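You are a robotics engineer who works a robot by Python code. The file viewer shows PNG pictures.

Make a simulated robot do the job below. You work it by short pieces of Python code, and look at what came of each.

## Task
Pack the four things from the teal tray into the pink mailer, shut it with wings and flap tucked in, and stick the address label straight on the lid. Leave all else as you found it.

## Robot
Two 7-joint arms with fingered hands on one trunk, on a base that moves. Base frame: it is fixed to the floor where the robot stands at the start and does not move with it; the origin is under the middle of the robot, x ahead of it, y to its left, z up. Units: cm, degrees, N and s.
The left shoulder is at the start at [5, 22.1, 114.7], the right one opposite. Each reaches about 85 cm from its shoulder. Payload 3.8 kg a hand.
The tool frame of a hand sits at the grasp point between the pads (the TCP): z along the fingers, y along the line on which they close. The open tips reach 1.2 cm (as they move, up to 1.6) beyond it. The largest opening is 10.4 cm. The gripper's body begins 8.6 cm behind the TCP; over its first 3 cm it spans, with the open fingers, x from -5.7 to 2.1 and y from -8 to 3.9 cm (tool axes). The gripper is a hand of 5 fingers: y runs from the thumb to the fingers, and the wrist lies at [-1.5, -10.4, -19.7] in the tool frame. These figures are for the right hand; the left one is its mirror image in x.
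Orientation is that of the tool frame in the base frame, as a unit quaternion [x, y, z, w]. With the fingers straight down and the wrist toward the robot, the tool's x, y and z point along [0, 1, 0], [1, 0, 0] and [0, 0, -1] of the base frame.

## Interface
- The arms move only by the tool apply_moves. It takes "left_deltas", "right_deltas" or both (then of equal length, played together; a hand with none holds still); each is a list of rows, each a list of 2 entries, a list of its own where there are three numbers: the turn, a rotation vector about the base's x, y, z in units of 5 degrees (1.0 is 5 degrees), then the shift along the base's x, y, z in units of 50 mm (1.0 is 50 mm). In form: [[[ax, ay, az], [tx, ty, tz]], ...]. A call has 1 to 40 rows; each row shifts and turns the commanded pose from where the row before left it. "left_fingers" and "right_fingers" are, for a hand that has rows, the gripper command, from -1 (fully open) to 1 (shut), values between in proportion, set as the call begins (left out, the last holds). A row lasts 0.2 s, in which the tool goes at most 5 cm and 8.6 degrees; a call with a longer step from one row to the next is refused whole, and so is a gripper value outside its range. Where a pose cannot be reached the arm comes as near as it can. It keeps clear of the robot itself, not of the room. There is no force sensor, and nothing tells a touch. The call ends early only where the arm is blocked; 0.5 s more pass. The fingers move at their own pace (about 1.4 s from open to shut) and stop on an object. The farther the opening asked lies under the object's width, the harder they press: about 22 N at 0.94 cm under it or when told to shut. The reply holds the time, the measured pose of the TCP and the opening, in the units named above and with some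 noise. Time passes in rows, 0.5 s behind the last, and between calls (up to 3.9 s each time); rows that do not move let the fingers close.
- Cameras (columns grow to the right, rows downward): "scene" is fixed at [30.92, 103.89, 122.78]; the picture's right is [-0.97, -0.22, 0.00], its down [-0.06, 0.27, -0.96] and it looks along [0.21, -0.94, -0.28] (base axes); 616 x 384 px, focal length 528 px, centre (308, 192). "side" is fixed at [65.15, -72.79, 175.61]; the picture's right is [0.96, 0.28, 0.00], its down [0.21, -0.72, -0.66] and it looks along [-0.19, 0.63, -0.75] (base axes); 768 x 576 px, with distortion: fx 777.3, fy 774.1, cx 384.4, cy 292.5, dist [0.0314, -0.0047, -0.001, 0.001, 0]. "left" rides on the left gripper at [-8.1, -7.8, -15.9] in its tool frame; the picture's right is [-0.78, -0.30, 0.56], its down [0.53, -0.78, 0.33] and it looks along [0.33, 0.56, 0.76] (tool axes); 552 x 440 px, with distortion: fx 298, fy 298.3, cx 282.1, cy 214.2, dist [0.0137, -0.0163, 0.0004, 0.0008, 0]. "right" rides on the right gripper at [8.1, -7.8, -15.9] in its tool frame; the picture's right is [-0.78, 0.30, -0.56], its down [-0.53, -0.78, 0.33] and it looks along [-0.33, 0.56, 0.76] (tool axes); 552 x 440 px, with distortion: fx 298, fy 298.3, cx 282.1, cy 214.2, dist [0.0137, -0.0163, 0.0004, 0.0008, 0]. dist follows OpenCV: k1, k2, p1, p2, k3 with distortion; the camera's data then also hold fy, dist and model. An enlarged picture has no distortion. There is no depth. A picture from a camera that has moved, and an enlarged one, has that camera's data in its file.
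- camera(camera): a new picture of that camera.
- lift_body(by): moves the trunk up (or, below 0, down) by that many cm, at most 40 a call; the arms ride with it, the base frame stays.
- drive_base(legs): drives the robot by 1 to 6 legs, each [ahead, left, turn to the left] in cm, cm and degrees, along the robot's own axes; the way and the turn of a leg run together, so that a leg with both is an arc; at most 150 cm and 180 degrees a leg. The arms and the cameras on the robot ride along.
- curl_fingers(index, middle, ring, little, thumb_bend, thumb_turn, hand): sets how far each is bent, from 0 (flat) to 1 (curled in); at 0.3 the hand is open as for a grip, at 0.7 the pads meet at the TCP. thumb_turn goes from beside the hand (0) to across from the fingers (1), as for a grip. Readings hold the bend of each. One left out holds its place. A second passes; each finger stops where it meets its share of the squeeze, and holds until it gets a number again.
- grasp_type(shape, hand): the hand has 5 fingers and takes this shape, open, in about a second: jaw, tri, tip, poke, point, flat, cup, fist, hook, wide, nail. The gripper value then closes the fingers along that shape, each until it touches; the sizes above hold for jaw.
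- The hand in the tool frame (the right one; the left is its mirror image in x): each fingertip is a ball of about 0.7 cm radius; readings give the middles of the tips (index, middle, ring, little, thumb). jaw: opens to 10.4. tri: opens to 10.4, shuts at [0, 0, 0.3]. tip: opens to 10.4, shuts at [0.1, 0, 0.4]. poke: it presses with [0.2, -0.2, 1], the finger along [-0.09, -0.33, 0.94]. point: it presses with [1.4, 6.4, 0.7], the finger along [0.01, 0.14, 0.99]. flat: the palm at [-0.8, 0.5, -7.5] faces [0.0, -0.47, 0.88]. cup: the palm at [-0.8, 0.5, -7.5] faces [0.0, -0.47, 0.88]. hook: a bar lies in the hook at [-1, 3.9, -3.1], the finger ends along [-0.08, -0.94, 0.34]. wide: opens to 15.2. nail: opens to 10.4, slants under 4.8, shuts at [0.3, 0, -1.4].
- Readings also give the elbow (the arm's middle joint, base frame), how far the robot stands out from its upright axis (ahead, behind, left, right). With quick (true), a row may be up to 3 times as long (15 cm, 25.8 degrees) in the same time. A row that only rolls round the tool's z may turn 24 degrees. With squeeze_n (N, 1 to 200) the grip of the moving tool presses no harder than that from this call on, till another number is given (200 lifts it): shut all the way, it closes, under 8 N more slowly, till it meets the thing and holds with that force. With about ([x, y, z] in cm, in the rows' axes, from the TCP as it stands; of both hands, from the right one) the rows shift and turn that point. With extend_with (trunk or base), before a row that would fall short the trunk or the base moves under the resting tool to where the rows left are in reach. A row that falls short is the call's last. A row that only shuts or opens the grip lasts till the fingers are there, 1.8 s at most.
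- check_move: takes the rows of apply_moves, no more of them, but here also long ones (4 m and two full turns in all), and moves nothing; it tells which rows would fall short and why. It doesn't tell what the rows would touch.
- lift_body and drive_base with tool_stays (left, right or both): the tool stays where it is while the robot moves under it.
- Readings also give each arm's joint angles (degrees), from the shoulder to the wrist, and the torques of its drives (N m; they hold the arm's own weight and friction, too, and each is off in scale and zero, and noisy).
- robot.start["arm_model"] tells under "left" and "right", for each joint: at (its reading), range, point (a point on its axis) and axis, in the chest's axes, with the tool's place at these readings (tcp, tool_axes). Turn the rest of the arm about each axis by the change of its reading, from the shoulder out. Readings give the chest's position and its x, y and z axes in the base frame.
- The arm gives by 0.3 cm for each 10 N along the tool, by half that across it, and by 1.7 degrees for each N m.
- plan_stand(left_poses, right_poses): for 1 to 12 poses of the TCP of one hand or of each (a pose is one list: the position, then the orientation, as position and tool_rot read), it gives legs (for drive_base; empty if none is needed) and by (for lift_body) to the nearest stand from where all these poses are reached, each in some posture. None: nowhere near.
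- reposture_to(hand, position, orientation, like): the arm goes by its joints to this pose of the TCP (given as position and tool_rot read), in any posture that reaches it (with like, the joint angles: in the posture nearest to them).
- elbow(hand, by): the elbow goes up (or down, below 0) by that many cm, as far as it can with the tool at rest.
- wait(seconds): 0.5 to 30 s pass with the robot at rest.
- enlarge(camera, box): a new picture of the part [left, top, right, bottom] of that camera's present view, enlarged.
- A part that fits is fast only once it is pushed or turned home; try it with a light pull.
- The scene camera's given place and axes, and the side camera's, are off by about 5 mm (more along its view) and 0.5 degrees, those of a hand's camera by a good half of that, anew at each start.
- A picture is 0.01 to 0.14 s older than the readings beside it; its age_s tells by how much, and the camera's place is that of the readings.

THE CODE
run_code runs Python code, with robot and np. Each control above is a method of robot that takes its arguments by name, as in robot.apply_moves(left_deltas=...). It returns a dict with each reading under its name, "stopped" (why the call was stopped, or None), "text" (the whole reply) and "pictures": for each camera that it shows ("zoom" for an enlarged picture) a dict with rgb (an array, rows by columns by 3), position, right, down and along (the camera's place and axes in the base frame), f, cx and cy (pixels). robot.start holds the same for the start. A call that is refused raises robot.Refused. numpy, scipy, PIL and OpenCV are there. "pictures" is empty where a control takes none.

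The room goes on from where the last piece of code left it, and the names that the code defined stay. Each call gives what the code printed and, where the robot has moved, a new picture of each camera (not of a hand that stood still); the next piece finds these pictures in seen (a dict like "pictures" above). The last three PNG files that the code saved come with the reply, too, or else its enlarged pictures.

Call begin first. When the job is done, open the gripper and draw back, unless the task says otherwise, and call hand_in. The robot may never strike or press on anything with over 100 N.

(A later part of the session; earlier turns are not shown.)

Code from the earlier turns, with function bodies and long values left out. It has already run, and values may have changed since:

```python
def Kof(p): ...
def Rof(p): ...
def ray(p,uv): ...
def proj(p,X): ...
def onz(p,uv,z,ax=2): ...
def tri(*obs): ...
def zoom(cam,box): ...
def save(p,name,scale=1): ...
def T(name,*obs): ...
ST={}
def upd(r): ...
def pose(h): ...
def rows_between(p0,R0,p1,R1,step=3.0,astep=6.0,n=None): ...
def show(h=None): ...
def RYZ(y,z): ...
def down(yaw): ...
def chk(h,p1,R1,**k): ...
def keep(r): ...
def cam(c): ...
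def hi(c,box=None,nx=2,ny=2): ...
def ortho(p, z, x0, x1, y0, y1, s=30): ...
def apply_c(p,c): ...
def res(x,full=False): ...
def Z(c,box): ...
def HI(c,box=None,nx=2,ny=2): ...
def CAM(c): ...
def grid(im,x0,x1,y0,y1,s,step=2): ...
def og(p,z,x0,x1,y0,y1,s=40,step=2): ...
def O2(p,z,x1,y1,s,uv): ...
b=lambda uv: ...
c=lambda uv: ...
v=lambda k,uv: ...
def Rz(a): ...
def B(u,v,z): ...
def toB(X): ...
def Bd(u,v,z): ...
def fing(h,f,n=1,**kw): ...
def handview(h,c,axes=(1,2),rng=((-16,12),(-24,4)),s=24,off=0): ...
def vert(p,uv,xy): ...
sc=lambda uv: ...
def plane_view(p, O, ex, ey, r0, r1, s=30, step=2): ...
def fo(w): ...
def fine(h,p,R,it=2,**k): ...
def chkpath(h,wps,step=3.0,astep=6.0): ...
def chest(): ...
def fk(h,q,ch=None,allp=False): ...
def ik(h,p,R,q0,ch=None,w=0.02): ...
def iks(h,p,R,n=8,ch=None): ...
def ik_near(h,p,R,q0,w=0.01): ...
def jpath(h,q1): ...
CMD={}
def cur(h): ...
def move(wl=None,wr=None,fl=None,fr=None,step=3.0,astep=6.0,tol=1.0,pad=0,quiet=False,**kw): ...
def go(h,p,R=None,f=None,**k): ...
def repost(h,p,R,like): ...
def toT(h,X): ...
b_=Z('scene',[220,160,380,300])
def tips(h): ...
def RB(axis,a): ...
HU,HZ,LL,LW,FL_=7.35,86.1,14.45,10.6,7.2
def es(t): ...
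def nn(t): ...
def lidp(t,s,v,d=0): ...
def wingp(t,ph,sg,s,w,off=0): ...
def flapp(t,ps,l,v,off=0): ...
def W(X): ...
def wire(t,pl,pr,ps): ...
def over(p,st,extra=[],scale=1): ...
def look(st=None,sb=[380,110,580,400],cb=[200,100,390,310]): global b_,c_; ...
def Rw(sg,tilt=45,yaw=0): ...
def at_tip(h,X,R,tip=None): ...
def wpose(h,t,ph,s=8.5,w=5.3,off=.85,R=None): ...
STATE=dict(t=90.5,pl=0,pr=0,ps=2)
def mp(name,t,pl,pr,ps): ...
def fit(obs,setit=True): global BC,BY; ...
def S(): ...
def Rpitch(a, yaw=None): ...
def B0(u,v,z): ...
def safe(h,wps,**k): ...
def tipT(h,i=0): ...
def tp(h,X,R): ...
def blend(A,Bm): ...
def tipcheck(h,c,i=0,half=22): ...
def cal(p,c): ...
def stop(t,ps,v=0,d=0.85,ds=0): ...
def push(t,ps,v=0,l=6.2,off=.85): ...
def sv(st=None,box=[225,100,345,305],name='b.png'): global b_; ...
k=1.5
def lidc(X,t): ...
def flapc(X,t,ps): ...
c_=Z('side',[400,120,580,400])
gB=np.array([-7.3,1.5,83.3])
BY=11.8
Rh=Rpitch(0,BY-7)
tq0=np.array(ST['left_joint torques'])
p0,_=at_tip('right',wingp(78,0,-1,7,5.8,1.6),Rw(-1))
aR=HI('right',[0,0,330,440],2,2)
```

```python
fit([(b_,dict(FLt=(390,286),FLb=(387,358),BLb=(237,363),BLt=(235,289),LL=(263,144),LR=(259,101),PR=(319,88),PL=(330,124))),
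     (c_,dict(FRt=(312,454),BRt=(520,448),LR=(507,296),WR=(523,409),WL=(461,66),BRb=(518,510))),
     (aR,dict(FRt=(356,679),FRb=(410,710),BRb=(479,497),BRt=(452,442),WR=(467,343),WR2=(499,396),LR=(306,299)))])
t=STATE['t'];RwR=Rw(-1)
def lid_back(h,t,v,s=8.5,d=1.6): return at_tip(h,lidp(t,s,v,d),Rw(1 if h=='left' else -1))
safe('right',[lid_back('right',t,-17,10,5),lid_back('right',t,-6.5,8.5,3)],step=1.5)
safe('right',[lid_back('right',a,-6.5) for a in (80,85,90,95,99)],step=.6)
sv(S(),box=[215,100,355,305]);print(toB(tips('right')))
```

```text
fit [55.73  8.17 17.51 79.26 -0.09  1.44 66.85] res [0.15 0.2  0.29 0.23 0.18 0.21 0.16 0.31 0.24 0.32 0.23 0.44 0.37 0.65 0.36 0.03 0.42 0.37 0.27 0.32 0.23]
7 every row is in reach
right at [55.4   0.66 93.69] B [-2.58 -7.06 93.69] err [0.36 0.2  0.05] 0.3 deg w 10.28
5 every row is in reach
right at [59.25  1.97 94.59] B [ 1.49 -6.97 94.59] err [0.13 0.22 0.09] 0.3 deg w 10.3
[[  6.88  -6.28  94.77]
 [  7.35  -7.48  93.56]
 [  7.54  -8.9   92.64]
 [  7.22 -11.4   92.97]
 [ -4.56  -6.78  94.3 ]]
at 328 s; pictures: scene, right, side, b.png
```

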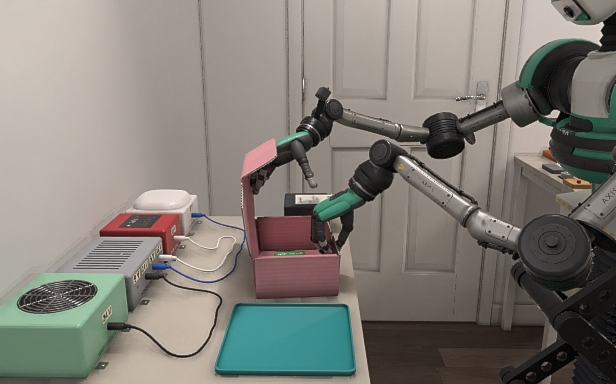

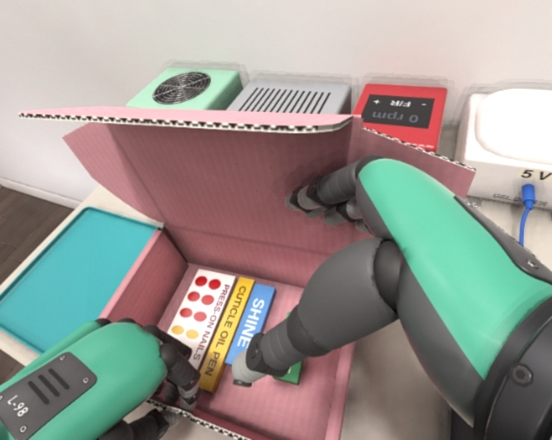

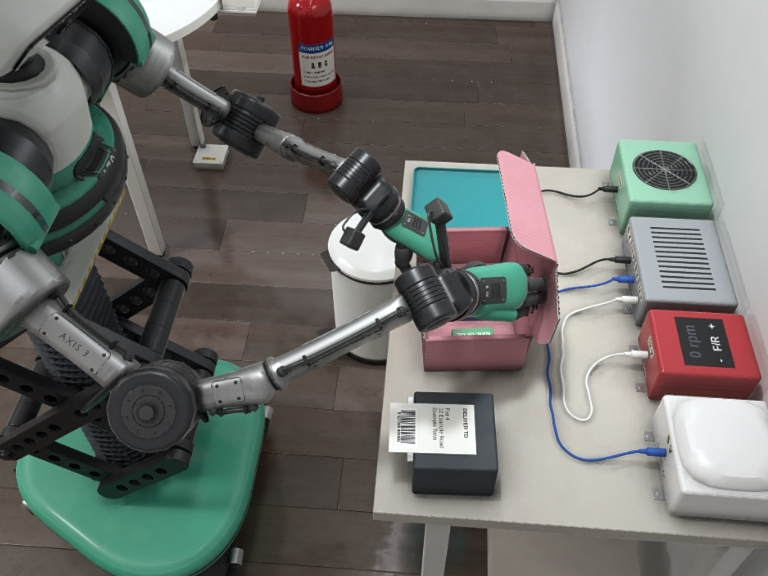

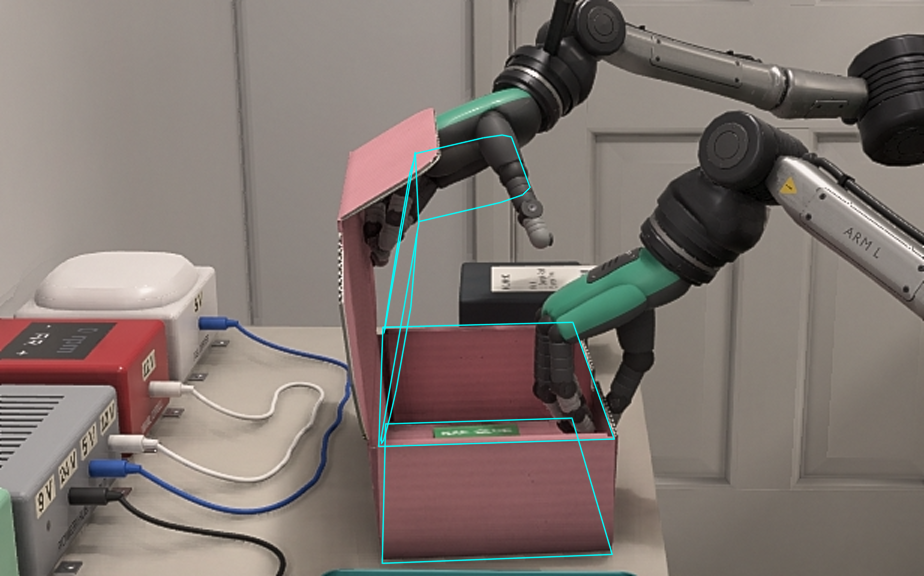

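```python
safe('right',[lid_back('right',90,-6.5),lid_back('right',80,-7,8.5,3),lid_back('right',80,-21,9,4),lid_back('right',88,-22,8,-1.5)],step=1.2)
sv((88,0,0,66),box=[215,100,355,305])
aR=HI('right',[0,0,330,440],2,2);save(over(aR,(88,0,0,66)),'c.png')
```

```text
10 every row is in reach
right at [ 65.58 -12.33  94.07] B [  3.22 -22.51  94.07] err [0.39 0.26 0.17] 0.2 deg w 10.3
at 333 s; pictures: scene, right, side, b.png, c.png
```

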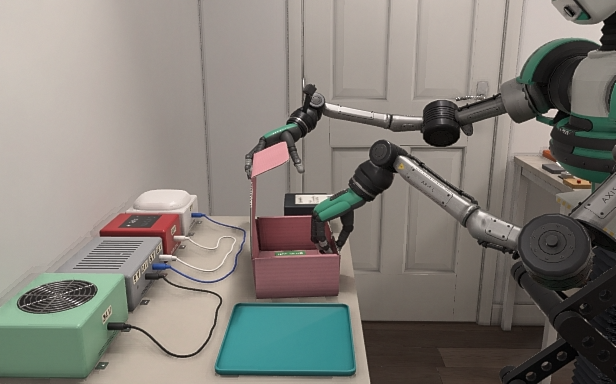

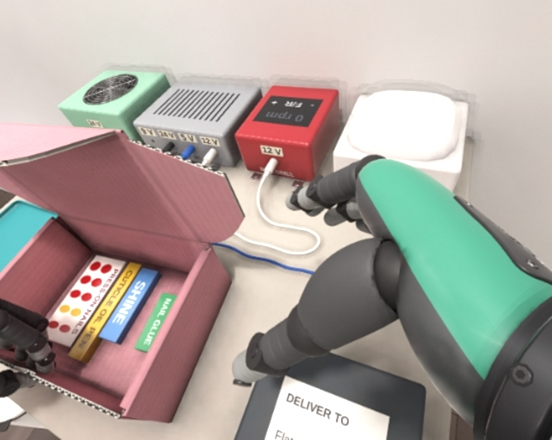

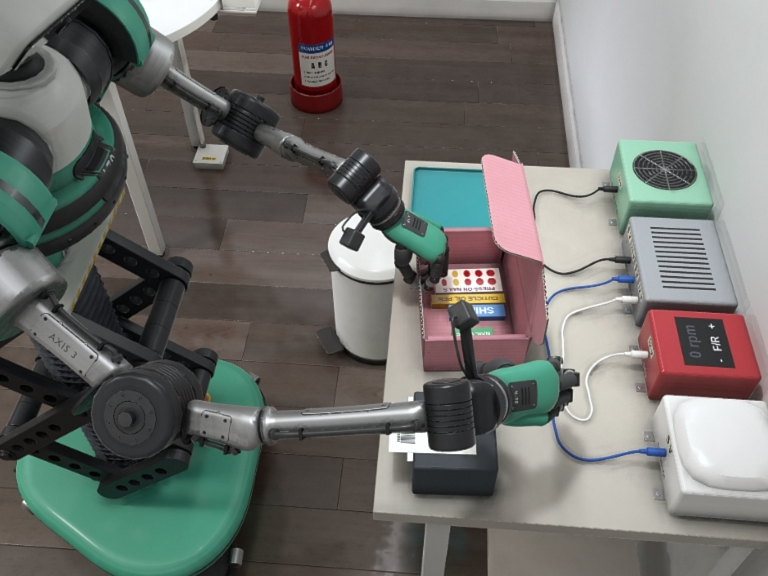

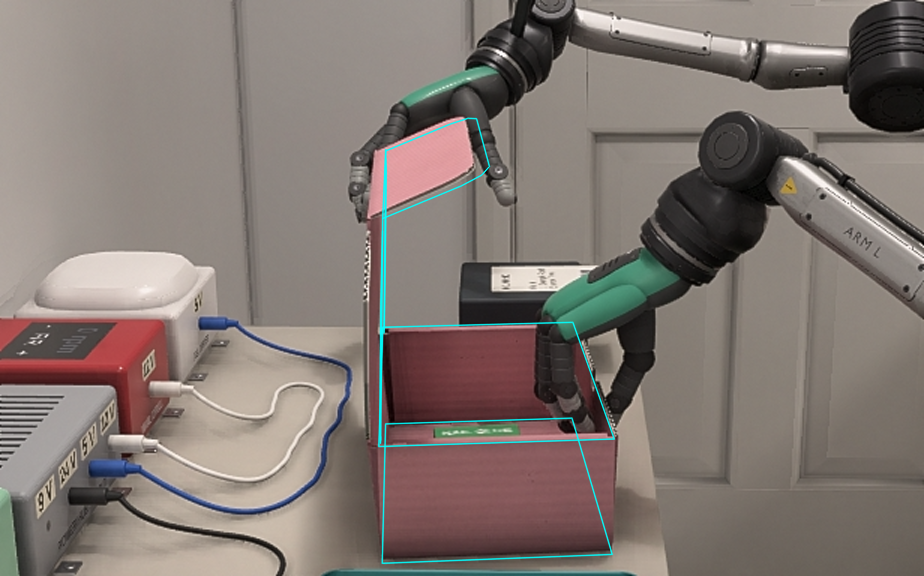

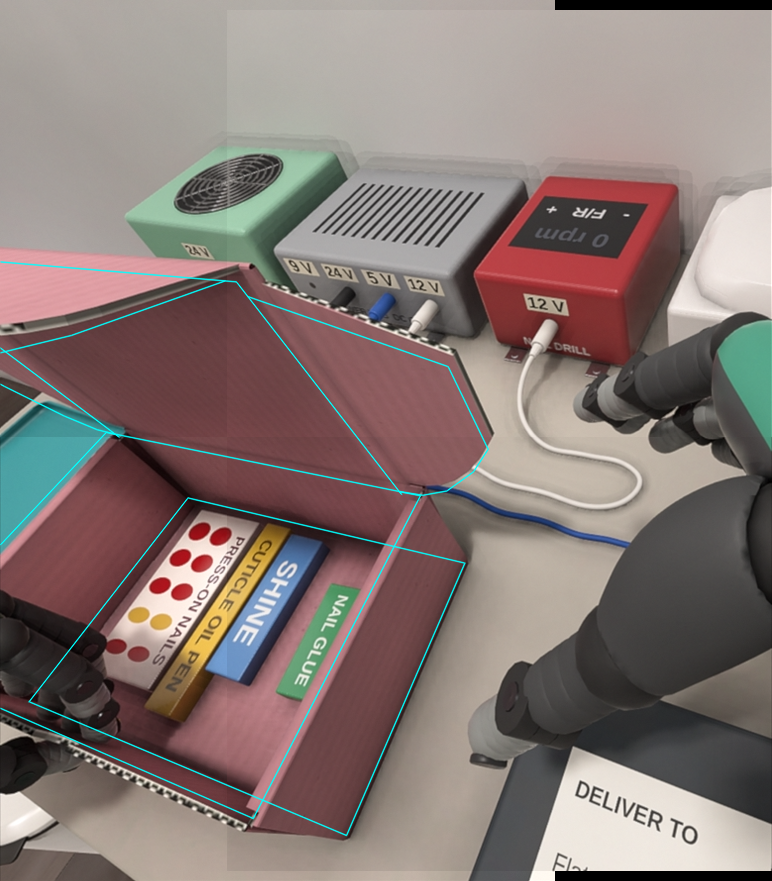

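```python
fit([(b_,dict(FLt=(616/k,437/k),FLb=(612/k,550/k),BLb=(375/k,558/k),BLt=(372/k,443/k),LL=(369/k,218/k),LR=(374/k,152/k),PR=(464/k,118/k),PL=(474/k,166/k))),
     (aR,dict(FRt=(252,827),FRb=(350,837),BRb=(466,562),BRt=(424,494),WR=(454,351),WR2=(493,434),LR=(250,267)))])
t=STATE['t']
def wpose(h,t,ph,s=6.5,w=5.8,off=.85,R=None):
    sg=1 if h=='left' else -1
    return at_tip(h,wingp(t,ph,sg,s,w,off),R if R is not None else Rw(sg))
safe('right',[wpose('right',t,0,w=9,off=1.7),wpose('right',t,0,w=5.7,off=1.5)],step=1.2)
safe('right',[wpose('right',t,ph,w=5.7) for ph in range(0,46,5)],step=.5)
print(toB(tips('right')[0]))
sv((t,0,45,66),box=[215,100,355,305])
aR=Z('right',[0,90,340,400]);save(over(aR,(t,0,45,66),scale=1.5),'c.png')
```

```text
fit [55.84  8.05 17.47 90.91 -0.09 -1.66 68.68] res [0.28 0.19 0.45 0.44 0.05 0.21 0.1  0.1  0.33 0.14 0.04 0.14 0.25 0.22 0.04]
3 every row is in reach
right at [64.33 -6.96 92.4 ] B [  3.59 -16.87  92.4 ] err [0.39 0.2  0.07] 0.4 deg w 10.3
10 every row is in reach
right at [59.29 -7.47 92.46] B [ -1.37 -15.84  92.46] err [0.38 0.15 0.06] 0.4 deg w 10.16
[  4.51 -15.34  92.7 ]
at 339 s; pictures: scene, right, side, b.png, c.png
```

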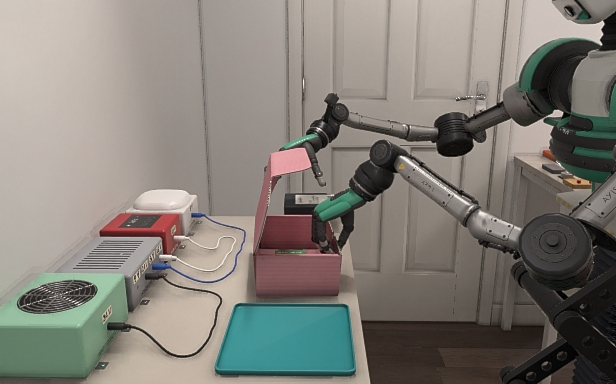

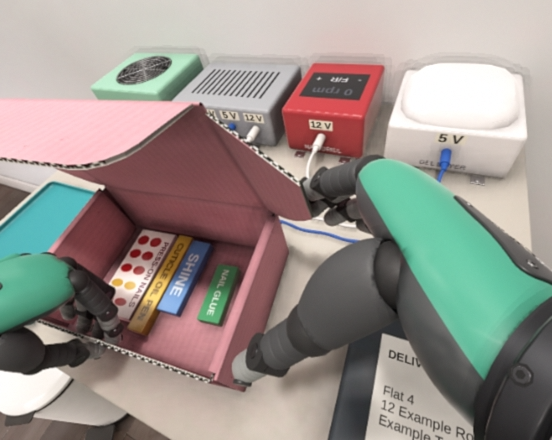

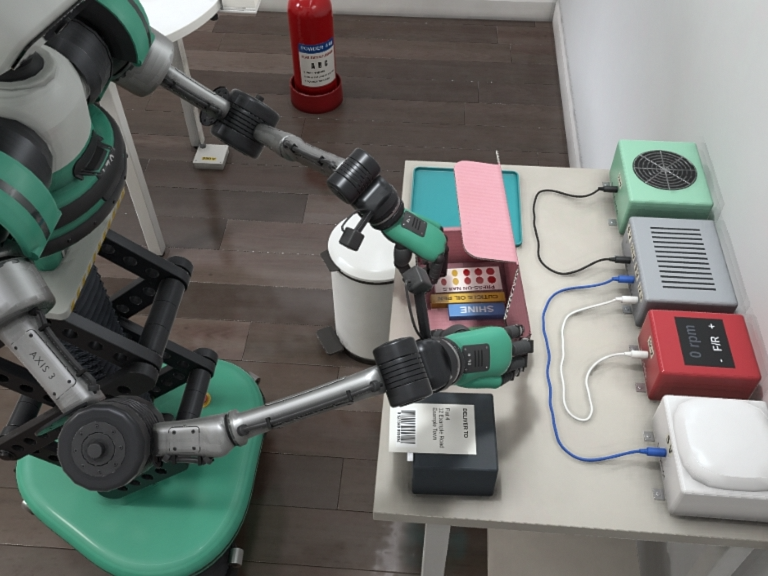

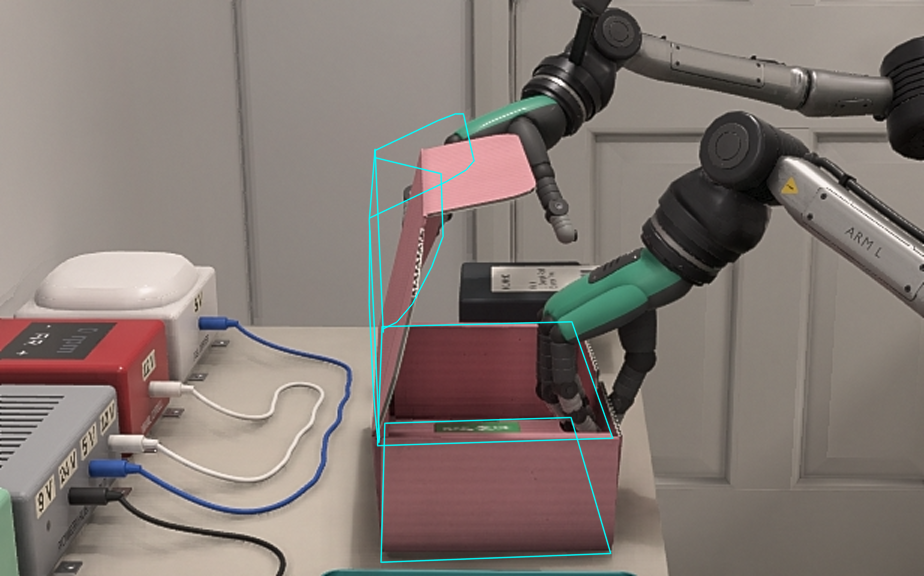

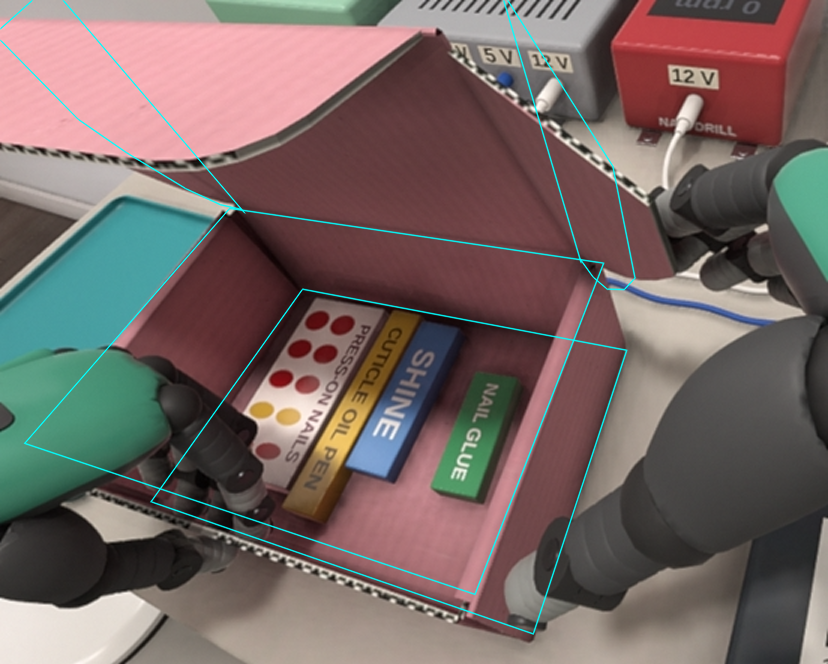

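```python
c_=Z('side',[400,120,580,400])
fit([(b_,dict(FLt=(620/k,437/k),FLb=(614/k,550/k),BLb=(386/k,556/k),BLt=(378/k,440/k),LL=(427/k,214/k),LR=(422/k,149/k),PR=(516/k,136/k),PL=(532/k,188/k))),
     (aR,dict(FRt=(466/k,615/k),FRb=(533/k,640/k),BRb=(622/k,348/k),BRt=(600/k,268/k),WR=(652/k,200/k),WR2=(674/k,276/k),LR=(436/k,35/k),BLt=(224/k,211/k)))])
def wingc(X,t,ph,sg):
    s,v,d=lidc(X,t);a=np.radians(ph);v=sg*v-LW;return np.array([s,v*np.cos(a)+d*np.sin(a),v*np.sin(a)-d*np.cos(a)])
print([wingc(X,STATE['t'],STATE['pr'],-1) for X in tips('right')[:3]])
save(over(aR,S(),scale=1.5),'c.png');save(over(b_,S(),scale=1.5),'b.png');save(over(c_,S()),'a.png')
```

```text
fit [55.57  8.04 17.65 78.36 -0.09 23.35 65.61] res [0.24 0.17 0.35 0.54 0.54 0.31 0.14 0.22 0.44 0.16 0.3  0.01 0.23 0.29 0.16 0.14]
[array([7.09, 4.91, 0.8 ]), array([5.86, 5.94, 0.97]), array([4.91, 7.29, 1.5 ])]
at 339 s; pictures: c.png, b.png, a.png
```

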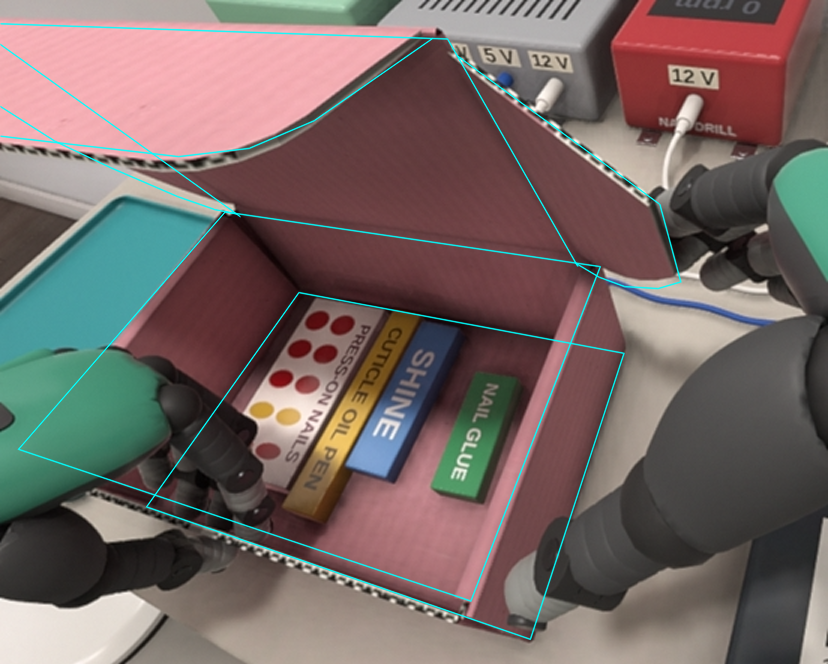

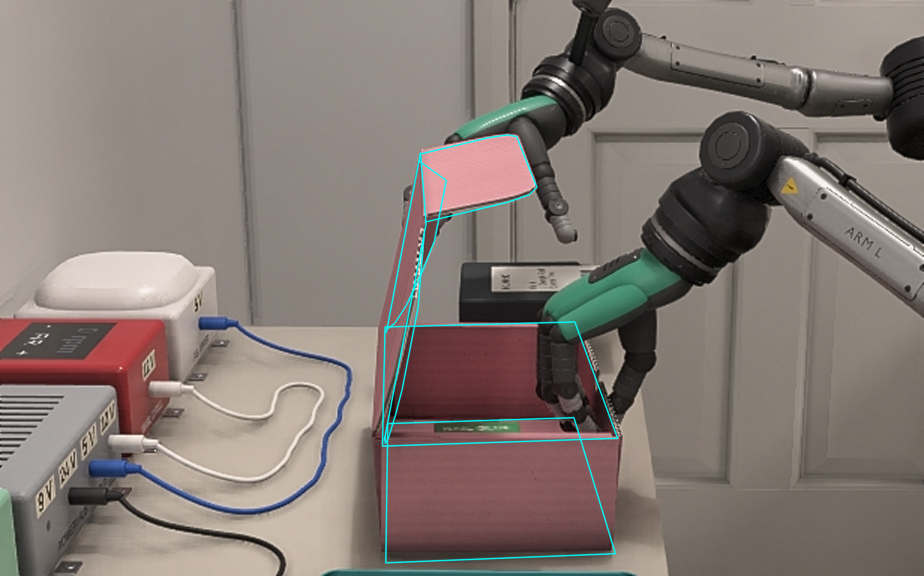

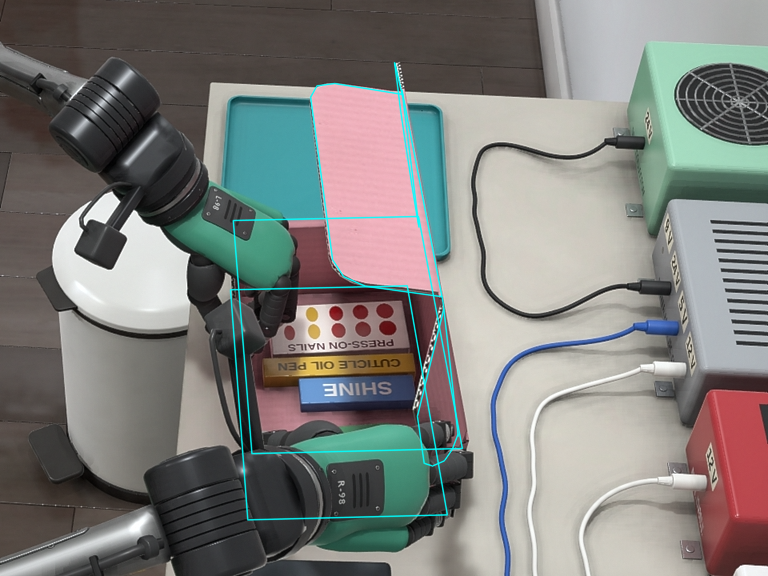

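```python
CMD['right']=(CMD['right'][0]+np.array([0.3,0.17,0.05]),CMD['right'][1])
seq=[(78.4,28),(78.4,34),(79,40),(79.5,46),(80,52),(80.5,58),(81,64)]
safe('right',[wpose('right',a,b,s=7.1,w=5.0,off=.75) for a,b in seq],step=.5)
print(toB(tips('right')[0]))
sv((81,0,64,66),box=[215,100,355,305])
aR=Z('right',[0,90,340,400]);save(over(aR,(81,0,64,66),scale=1.5),'c.png')
c_=Z('side',[400,120,580,400]);save(over(c_,(81,0,64,66)),'a.png')
```

```text
7 every row is in reach
right at [56.3  -6.62 92.28] B [ -3.75 -14.19  92.28] err [-0.04 -0.1   0.07] 0.4 deg w 10.09
[  1.3  -13.48  92.46]
at 342 s; pictures: scene, right, side, b.png, c.png, a.png
```

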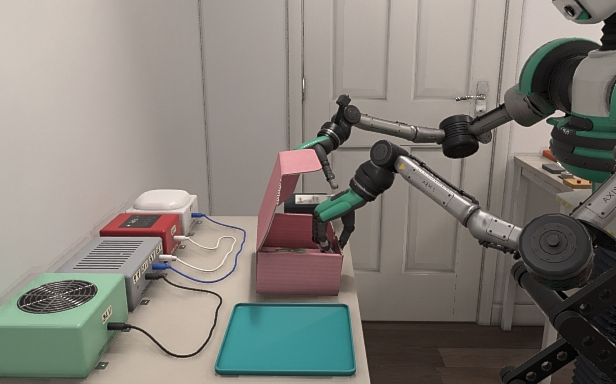

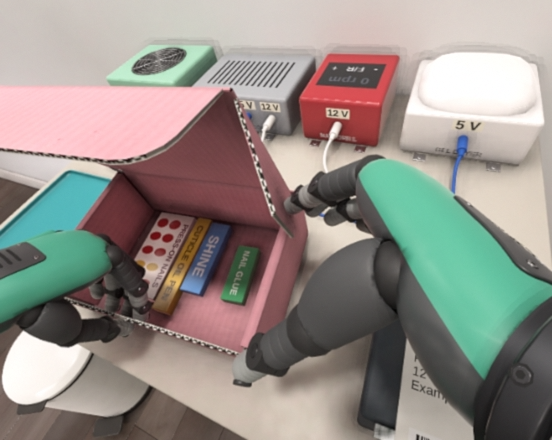

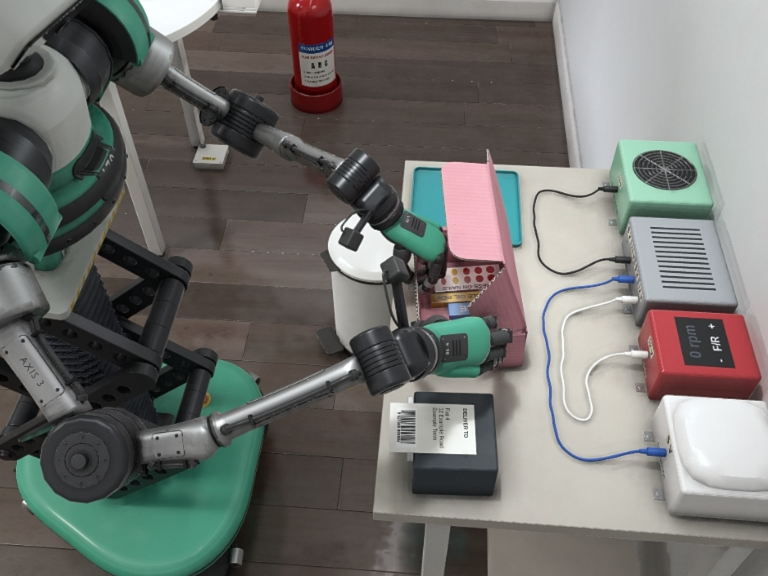

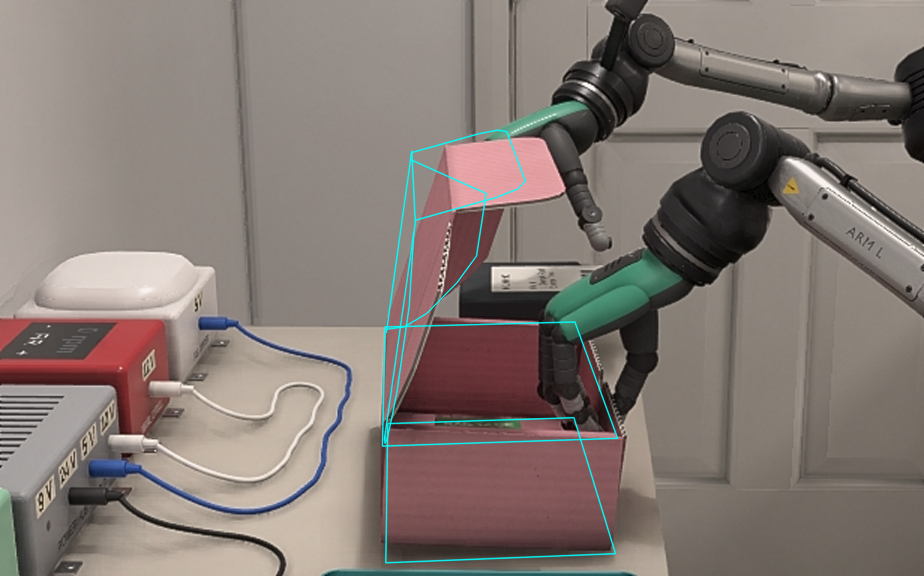

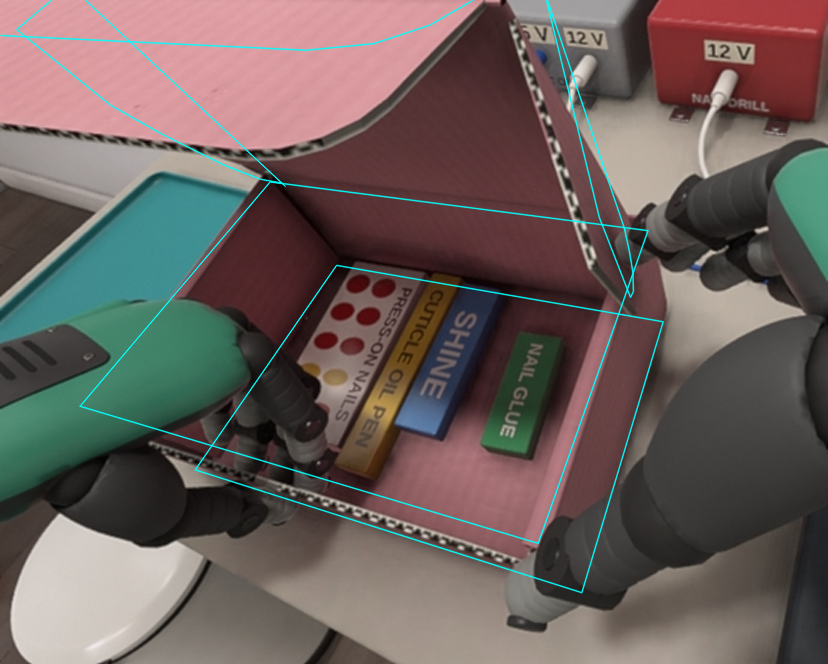

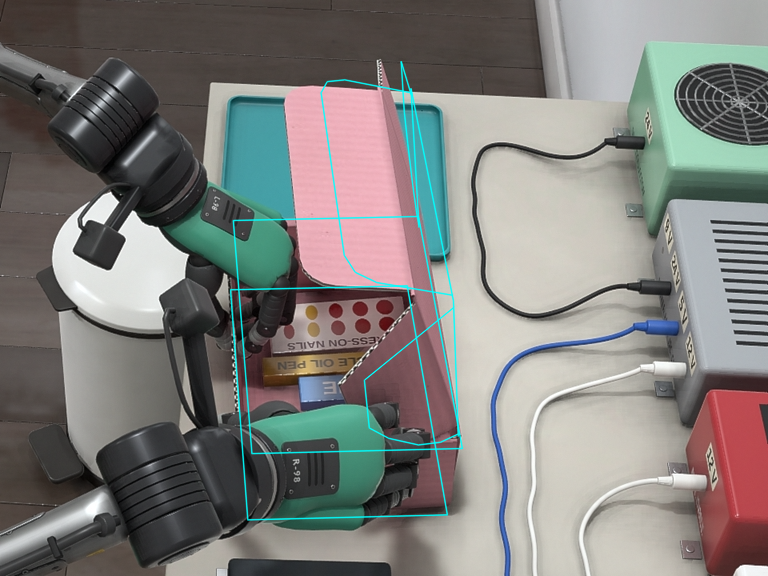

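```python
RwR=Rw(-1)
safe('right',[at_tip('right',X,RwR) for X in([1.15,-12.7,92.2],[1.15,-11.9,92.0],[1.3,-11.0,91.9])],step=.4)
print(toB(tips('right')[0]))
sv((80,0,90,66),box=[215,100,355,305])
aR=Z('right',[0,90,340,400]);save(over(aR,(80,0,90,66),scale=1.5),'c.png')
c_=Z('side',[400,120,580,400]);save(over(c_,(80,0,90,66)),'a.png')
```

```text
3 every row is in reach
right at [54.94 -4.48 91.71] B [ -4.39 -11.74  91.71] err [ 0.13 -0.06 -0.04] 0.3 deg w 10.09
[  0.39 -11.1   91.75]
at 344 s; pictures: scene, right, side, b.png, c.png, a.png
```

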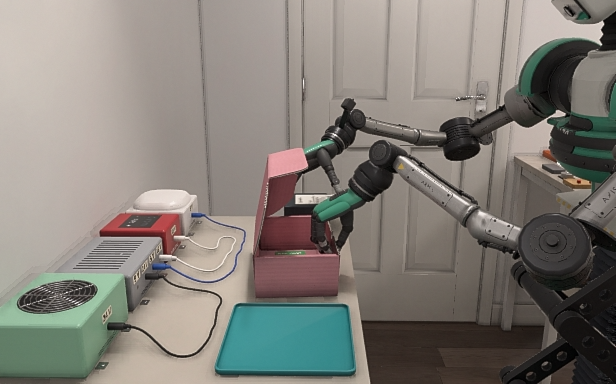

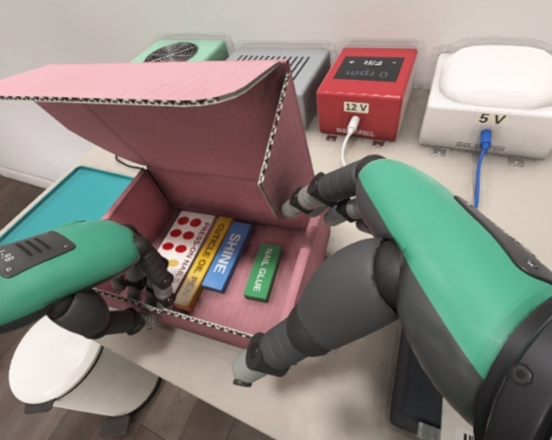

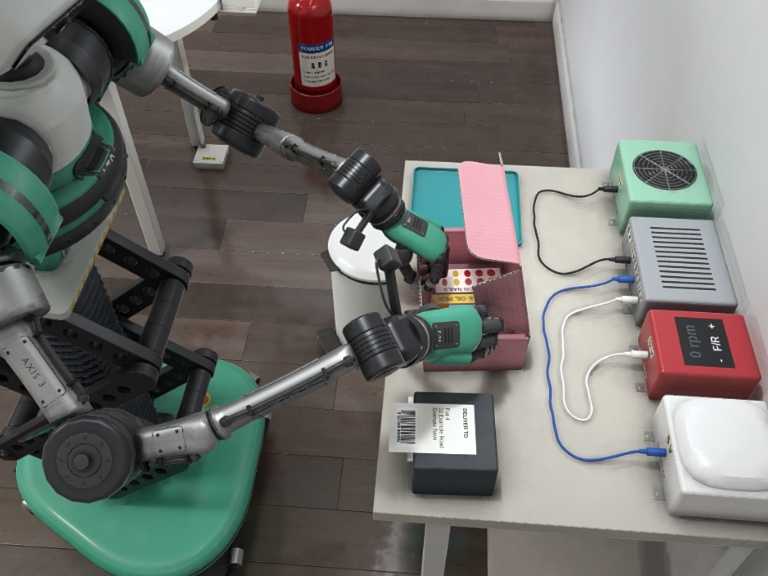

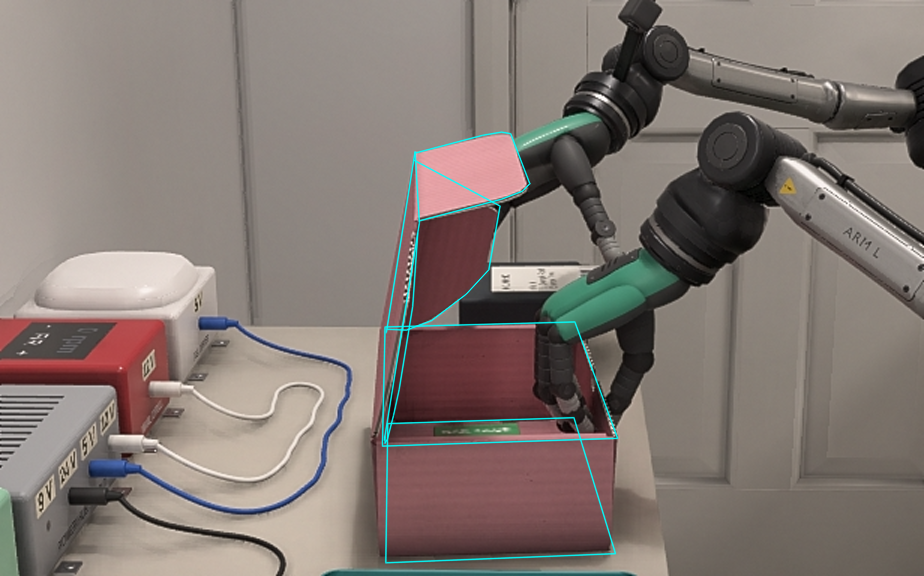

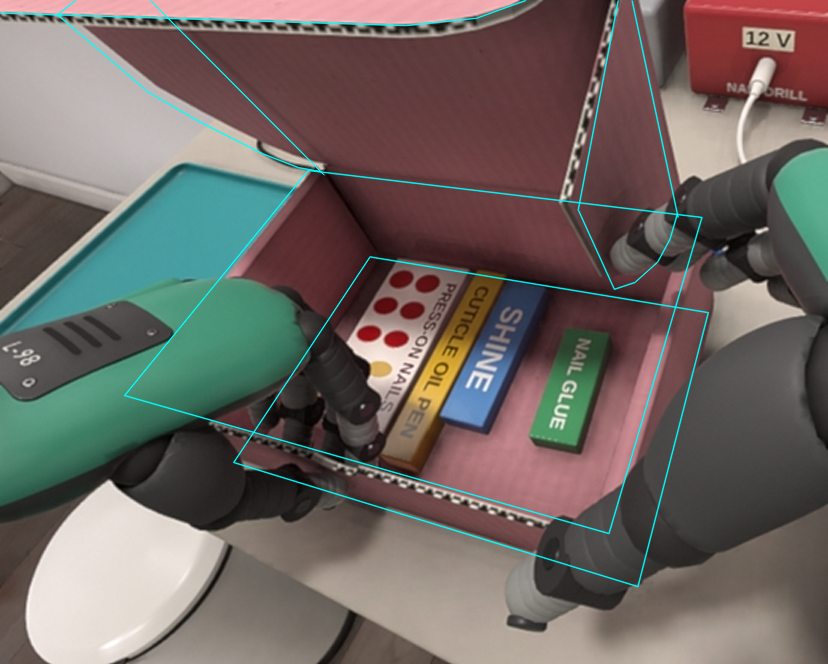

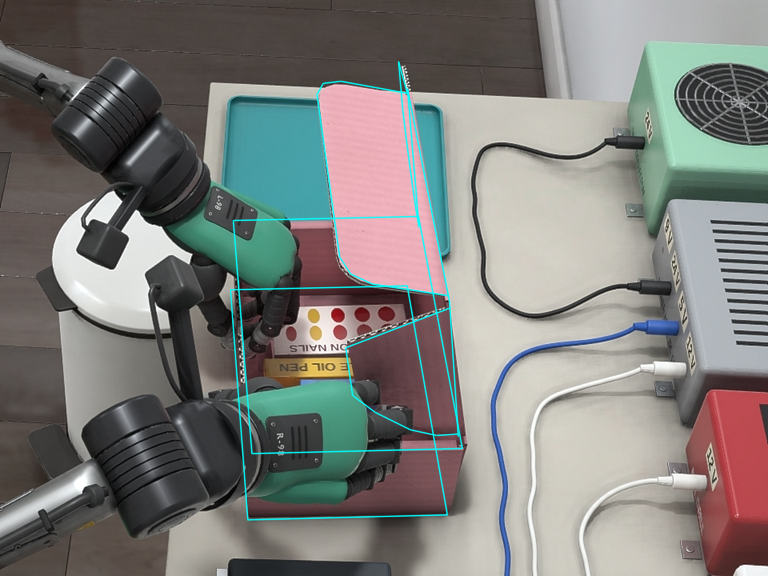

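```python
safe('right',[at_tip('right',X,RwR) for X in([1.5,-13.5,92.2],[1.5,-16,93],[-2,-22,98])],step=.8)
sv(None,box=[215,100,355,305])
aR=HI('right',[0,0,330,440],2,2);save(aR,'c.png')
c_=Z('side',[400,120,580,400]);save(c_,'a.png')
```

```text
5 every row is in reach
right at [ 55.07 -15.92  97.87] B [ -7.74 -22.68  97.87] err [ 0.07 -0.02  0.02] 0.3 deg w 10.35
at 348 s; pictures: scene, right, side, b.png, c.png, a.png
```

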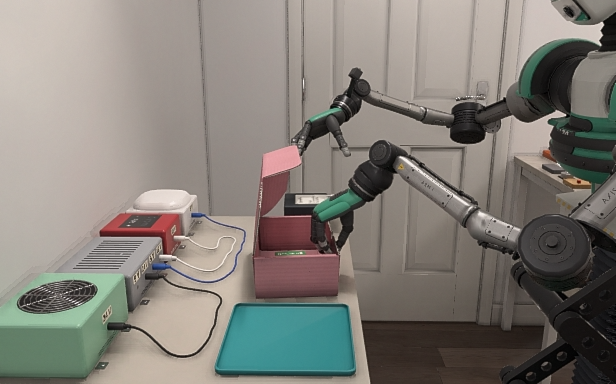

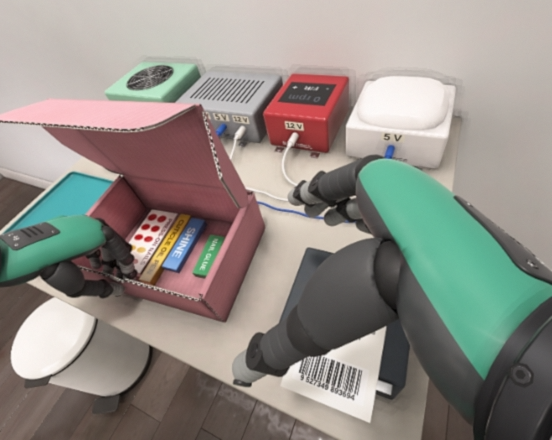

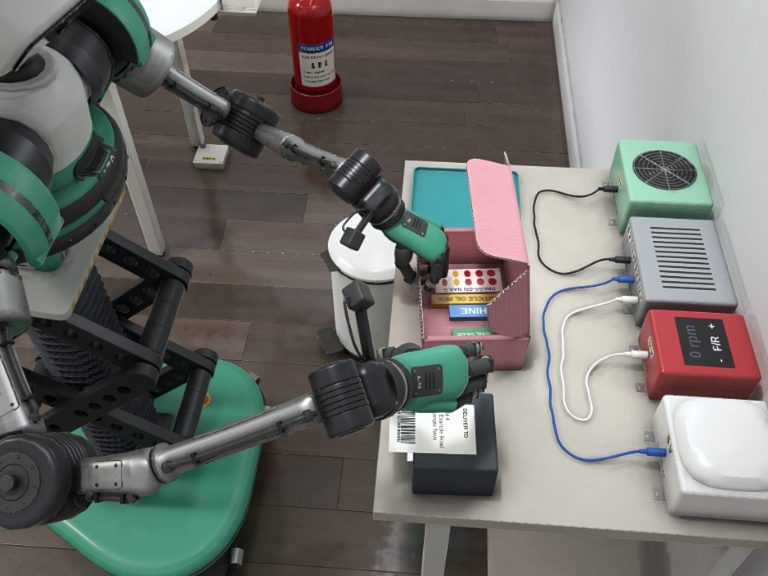

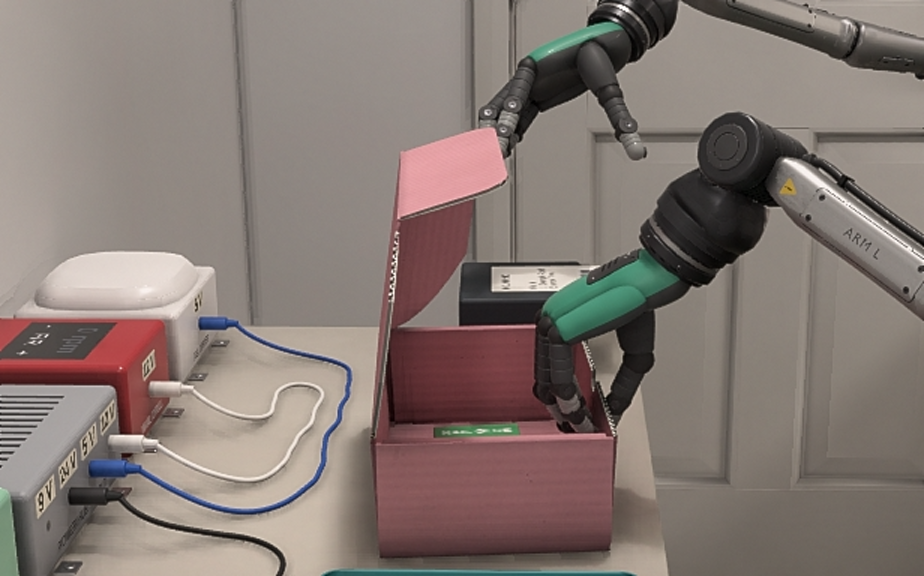

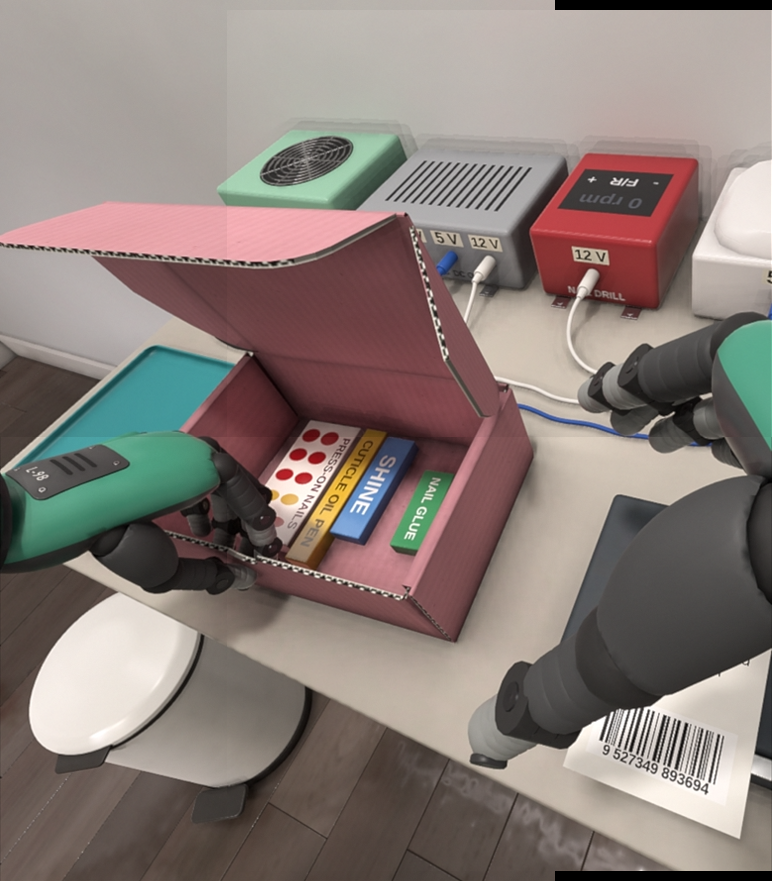

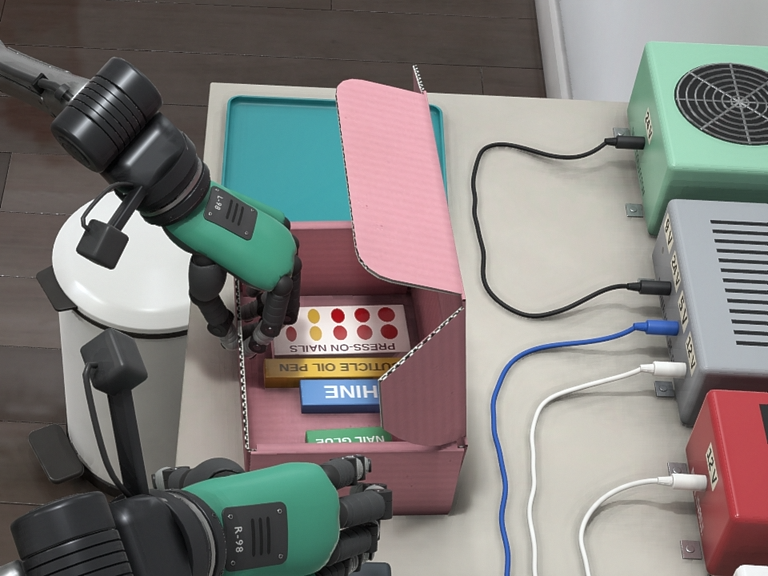

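```python
fit([(b_,dict(FLt=(615/k,437/k),FLb=(611/k,550/k),BLb=(380/k,557/k),BLt=(373/k,442/k),LL=(397/k,218/k),LR=(401/k,152/k),PR=(494/k,128/k),PL=(505/k,177/k),WL=(392/k,301/k))),
     (aR,dict(FRt=(410,599),FRb=(456,642),BRb=(534,449),BRt=(510,387),WR=(446,353),WR2=(483,416),LR=(402,215),BLt=(248,352),LL=(108,203))),
     (c_,dict(WR=(380,381),LR=(462,297),BRt=(467,447),WL=(415,67),FRt=(249,452)))])
go('left',cur('left')[0]+Bd(0.3,0,0.9),step=.3)
fing('left',fo(3.2),n=2)
p,R=cur('left')
safe('left',[(p+[0,0,5.5],R),(B(-12,6,90),R),(B(-12,20,96),Rpitch(0,BY-5))],step=2)
Rh=Rpitch(0,BY)
safe('right',[(B(-13,-14,95),Rh),(B(-12,-2,89),Rh),(B(-7.3,-1.7,88.5),Rh)],fr=fo(3.0),step=2,pad=2)
look(S(),sb=[340,120,580,400])
```

```text
fit [55.89  7.98 17.1  83.63 -0.34 59.22 67.29] res [0.31 0.21 0.2  0.32 0.07 0.19 0.18 0.15 0.16 0.4  0.07 0.66 0.18 0.29 0.16 0.14 0.25 0.18 0.17 0.31 0.38 0.41 0.41]
left at [48.34  7.61 83.33] B [-7.32  1.87 83.33] err [-0.03  0.16  0.03] 0.2 deg w 0.05
11 every row is in reach
left at [38.53 23.66 95.9 ] B [-11.98  20.09  95.9 ] err [-0.01  0.09 -0.1 ] 0.4 deg w 3.39
15 every row is in reach
right at [49.53  4.17 88.28] B [-7.2  -1.77 88.28] err [ 0.12 -0.04 -0.22] 0.4 deg w 3.1
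at 359 s; pictures: scene, right, left, side, a.png, b.png
```

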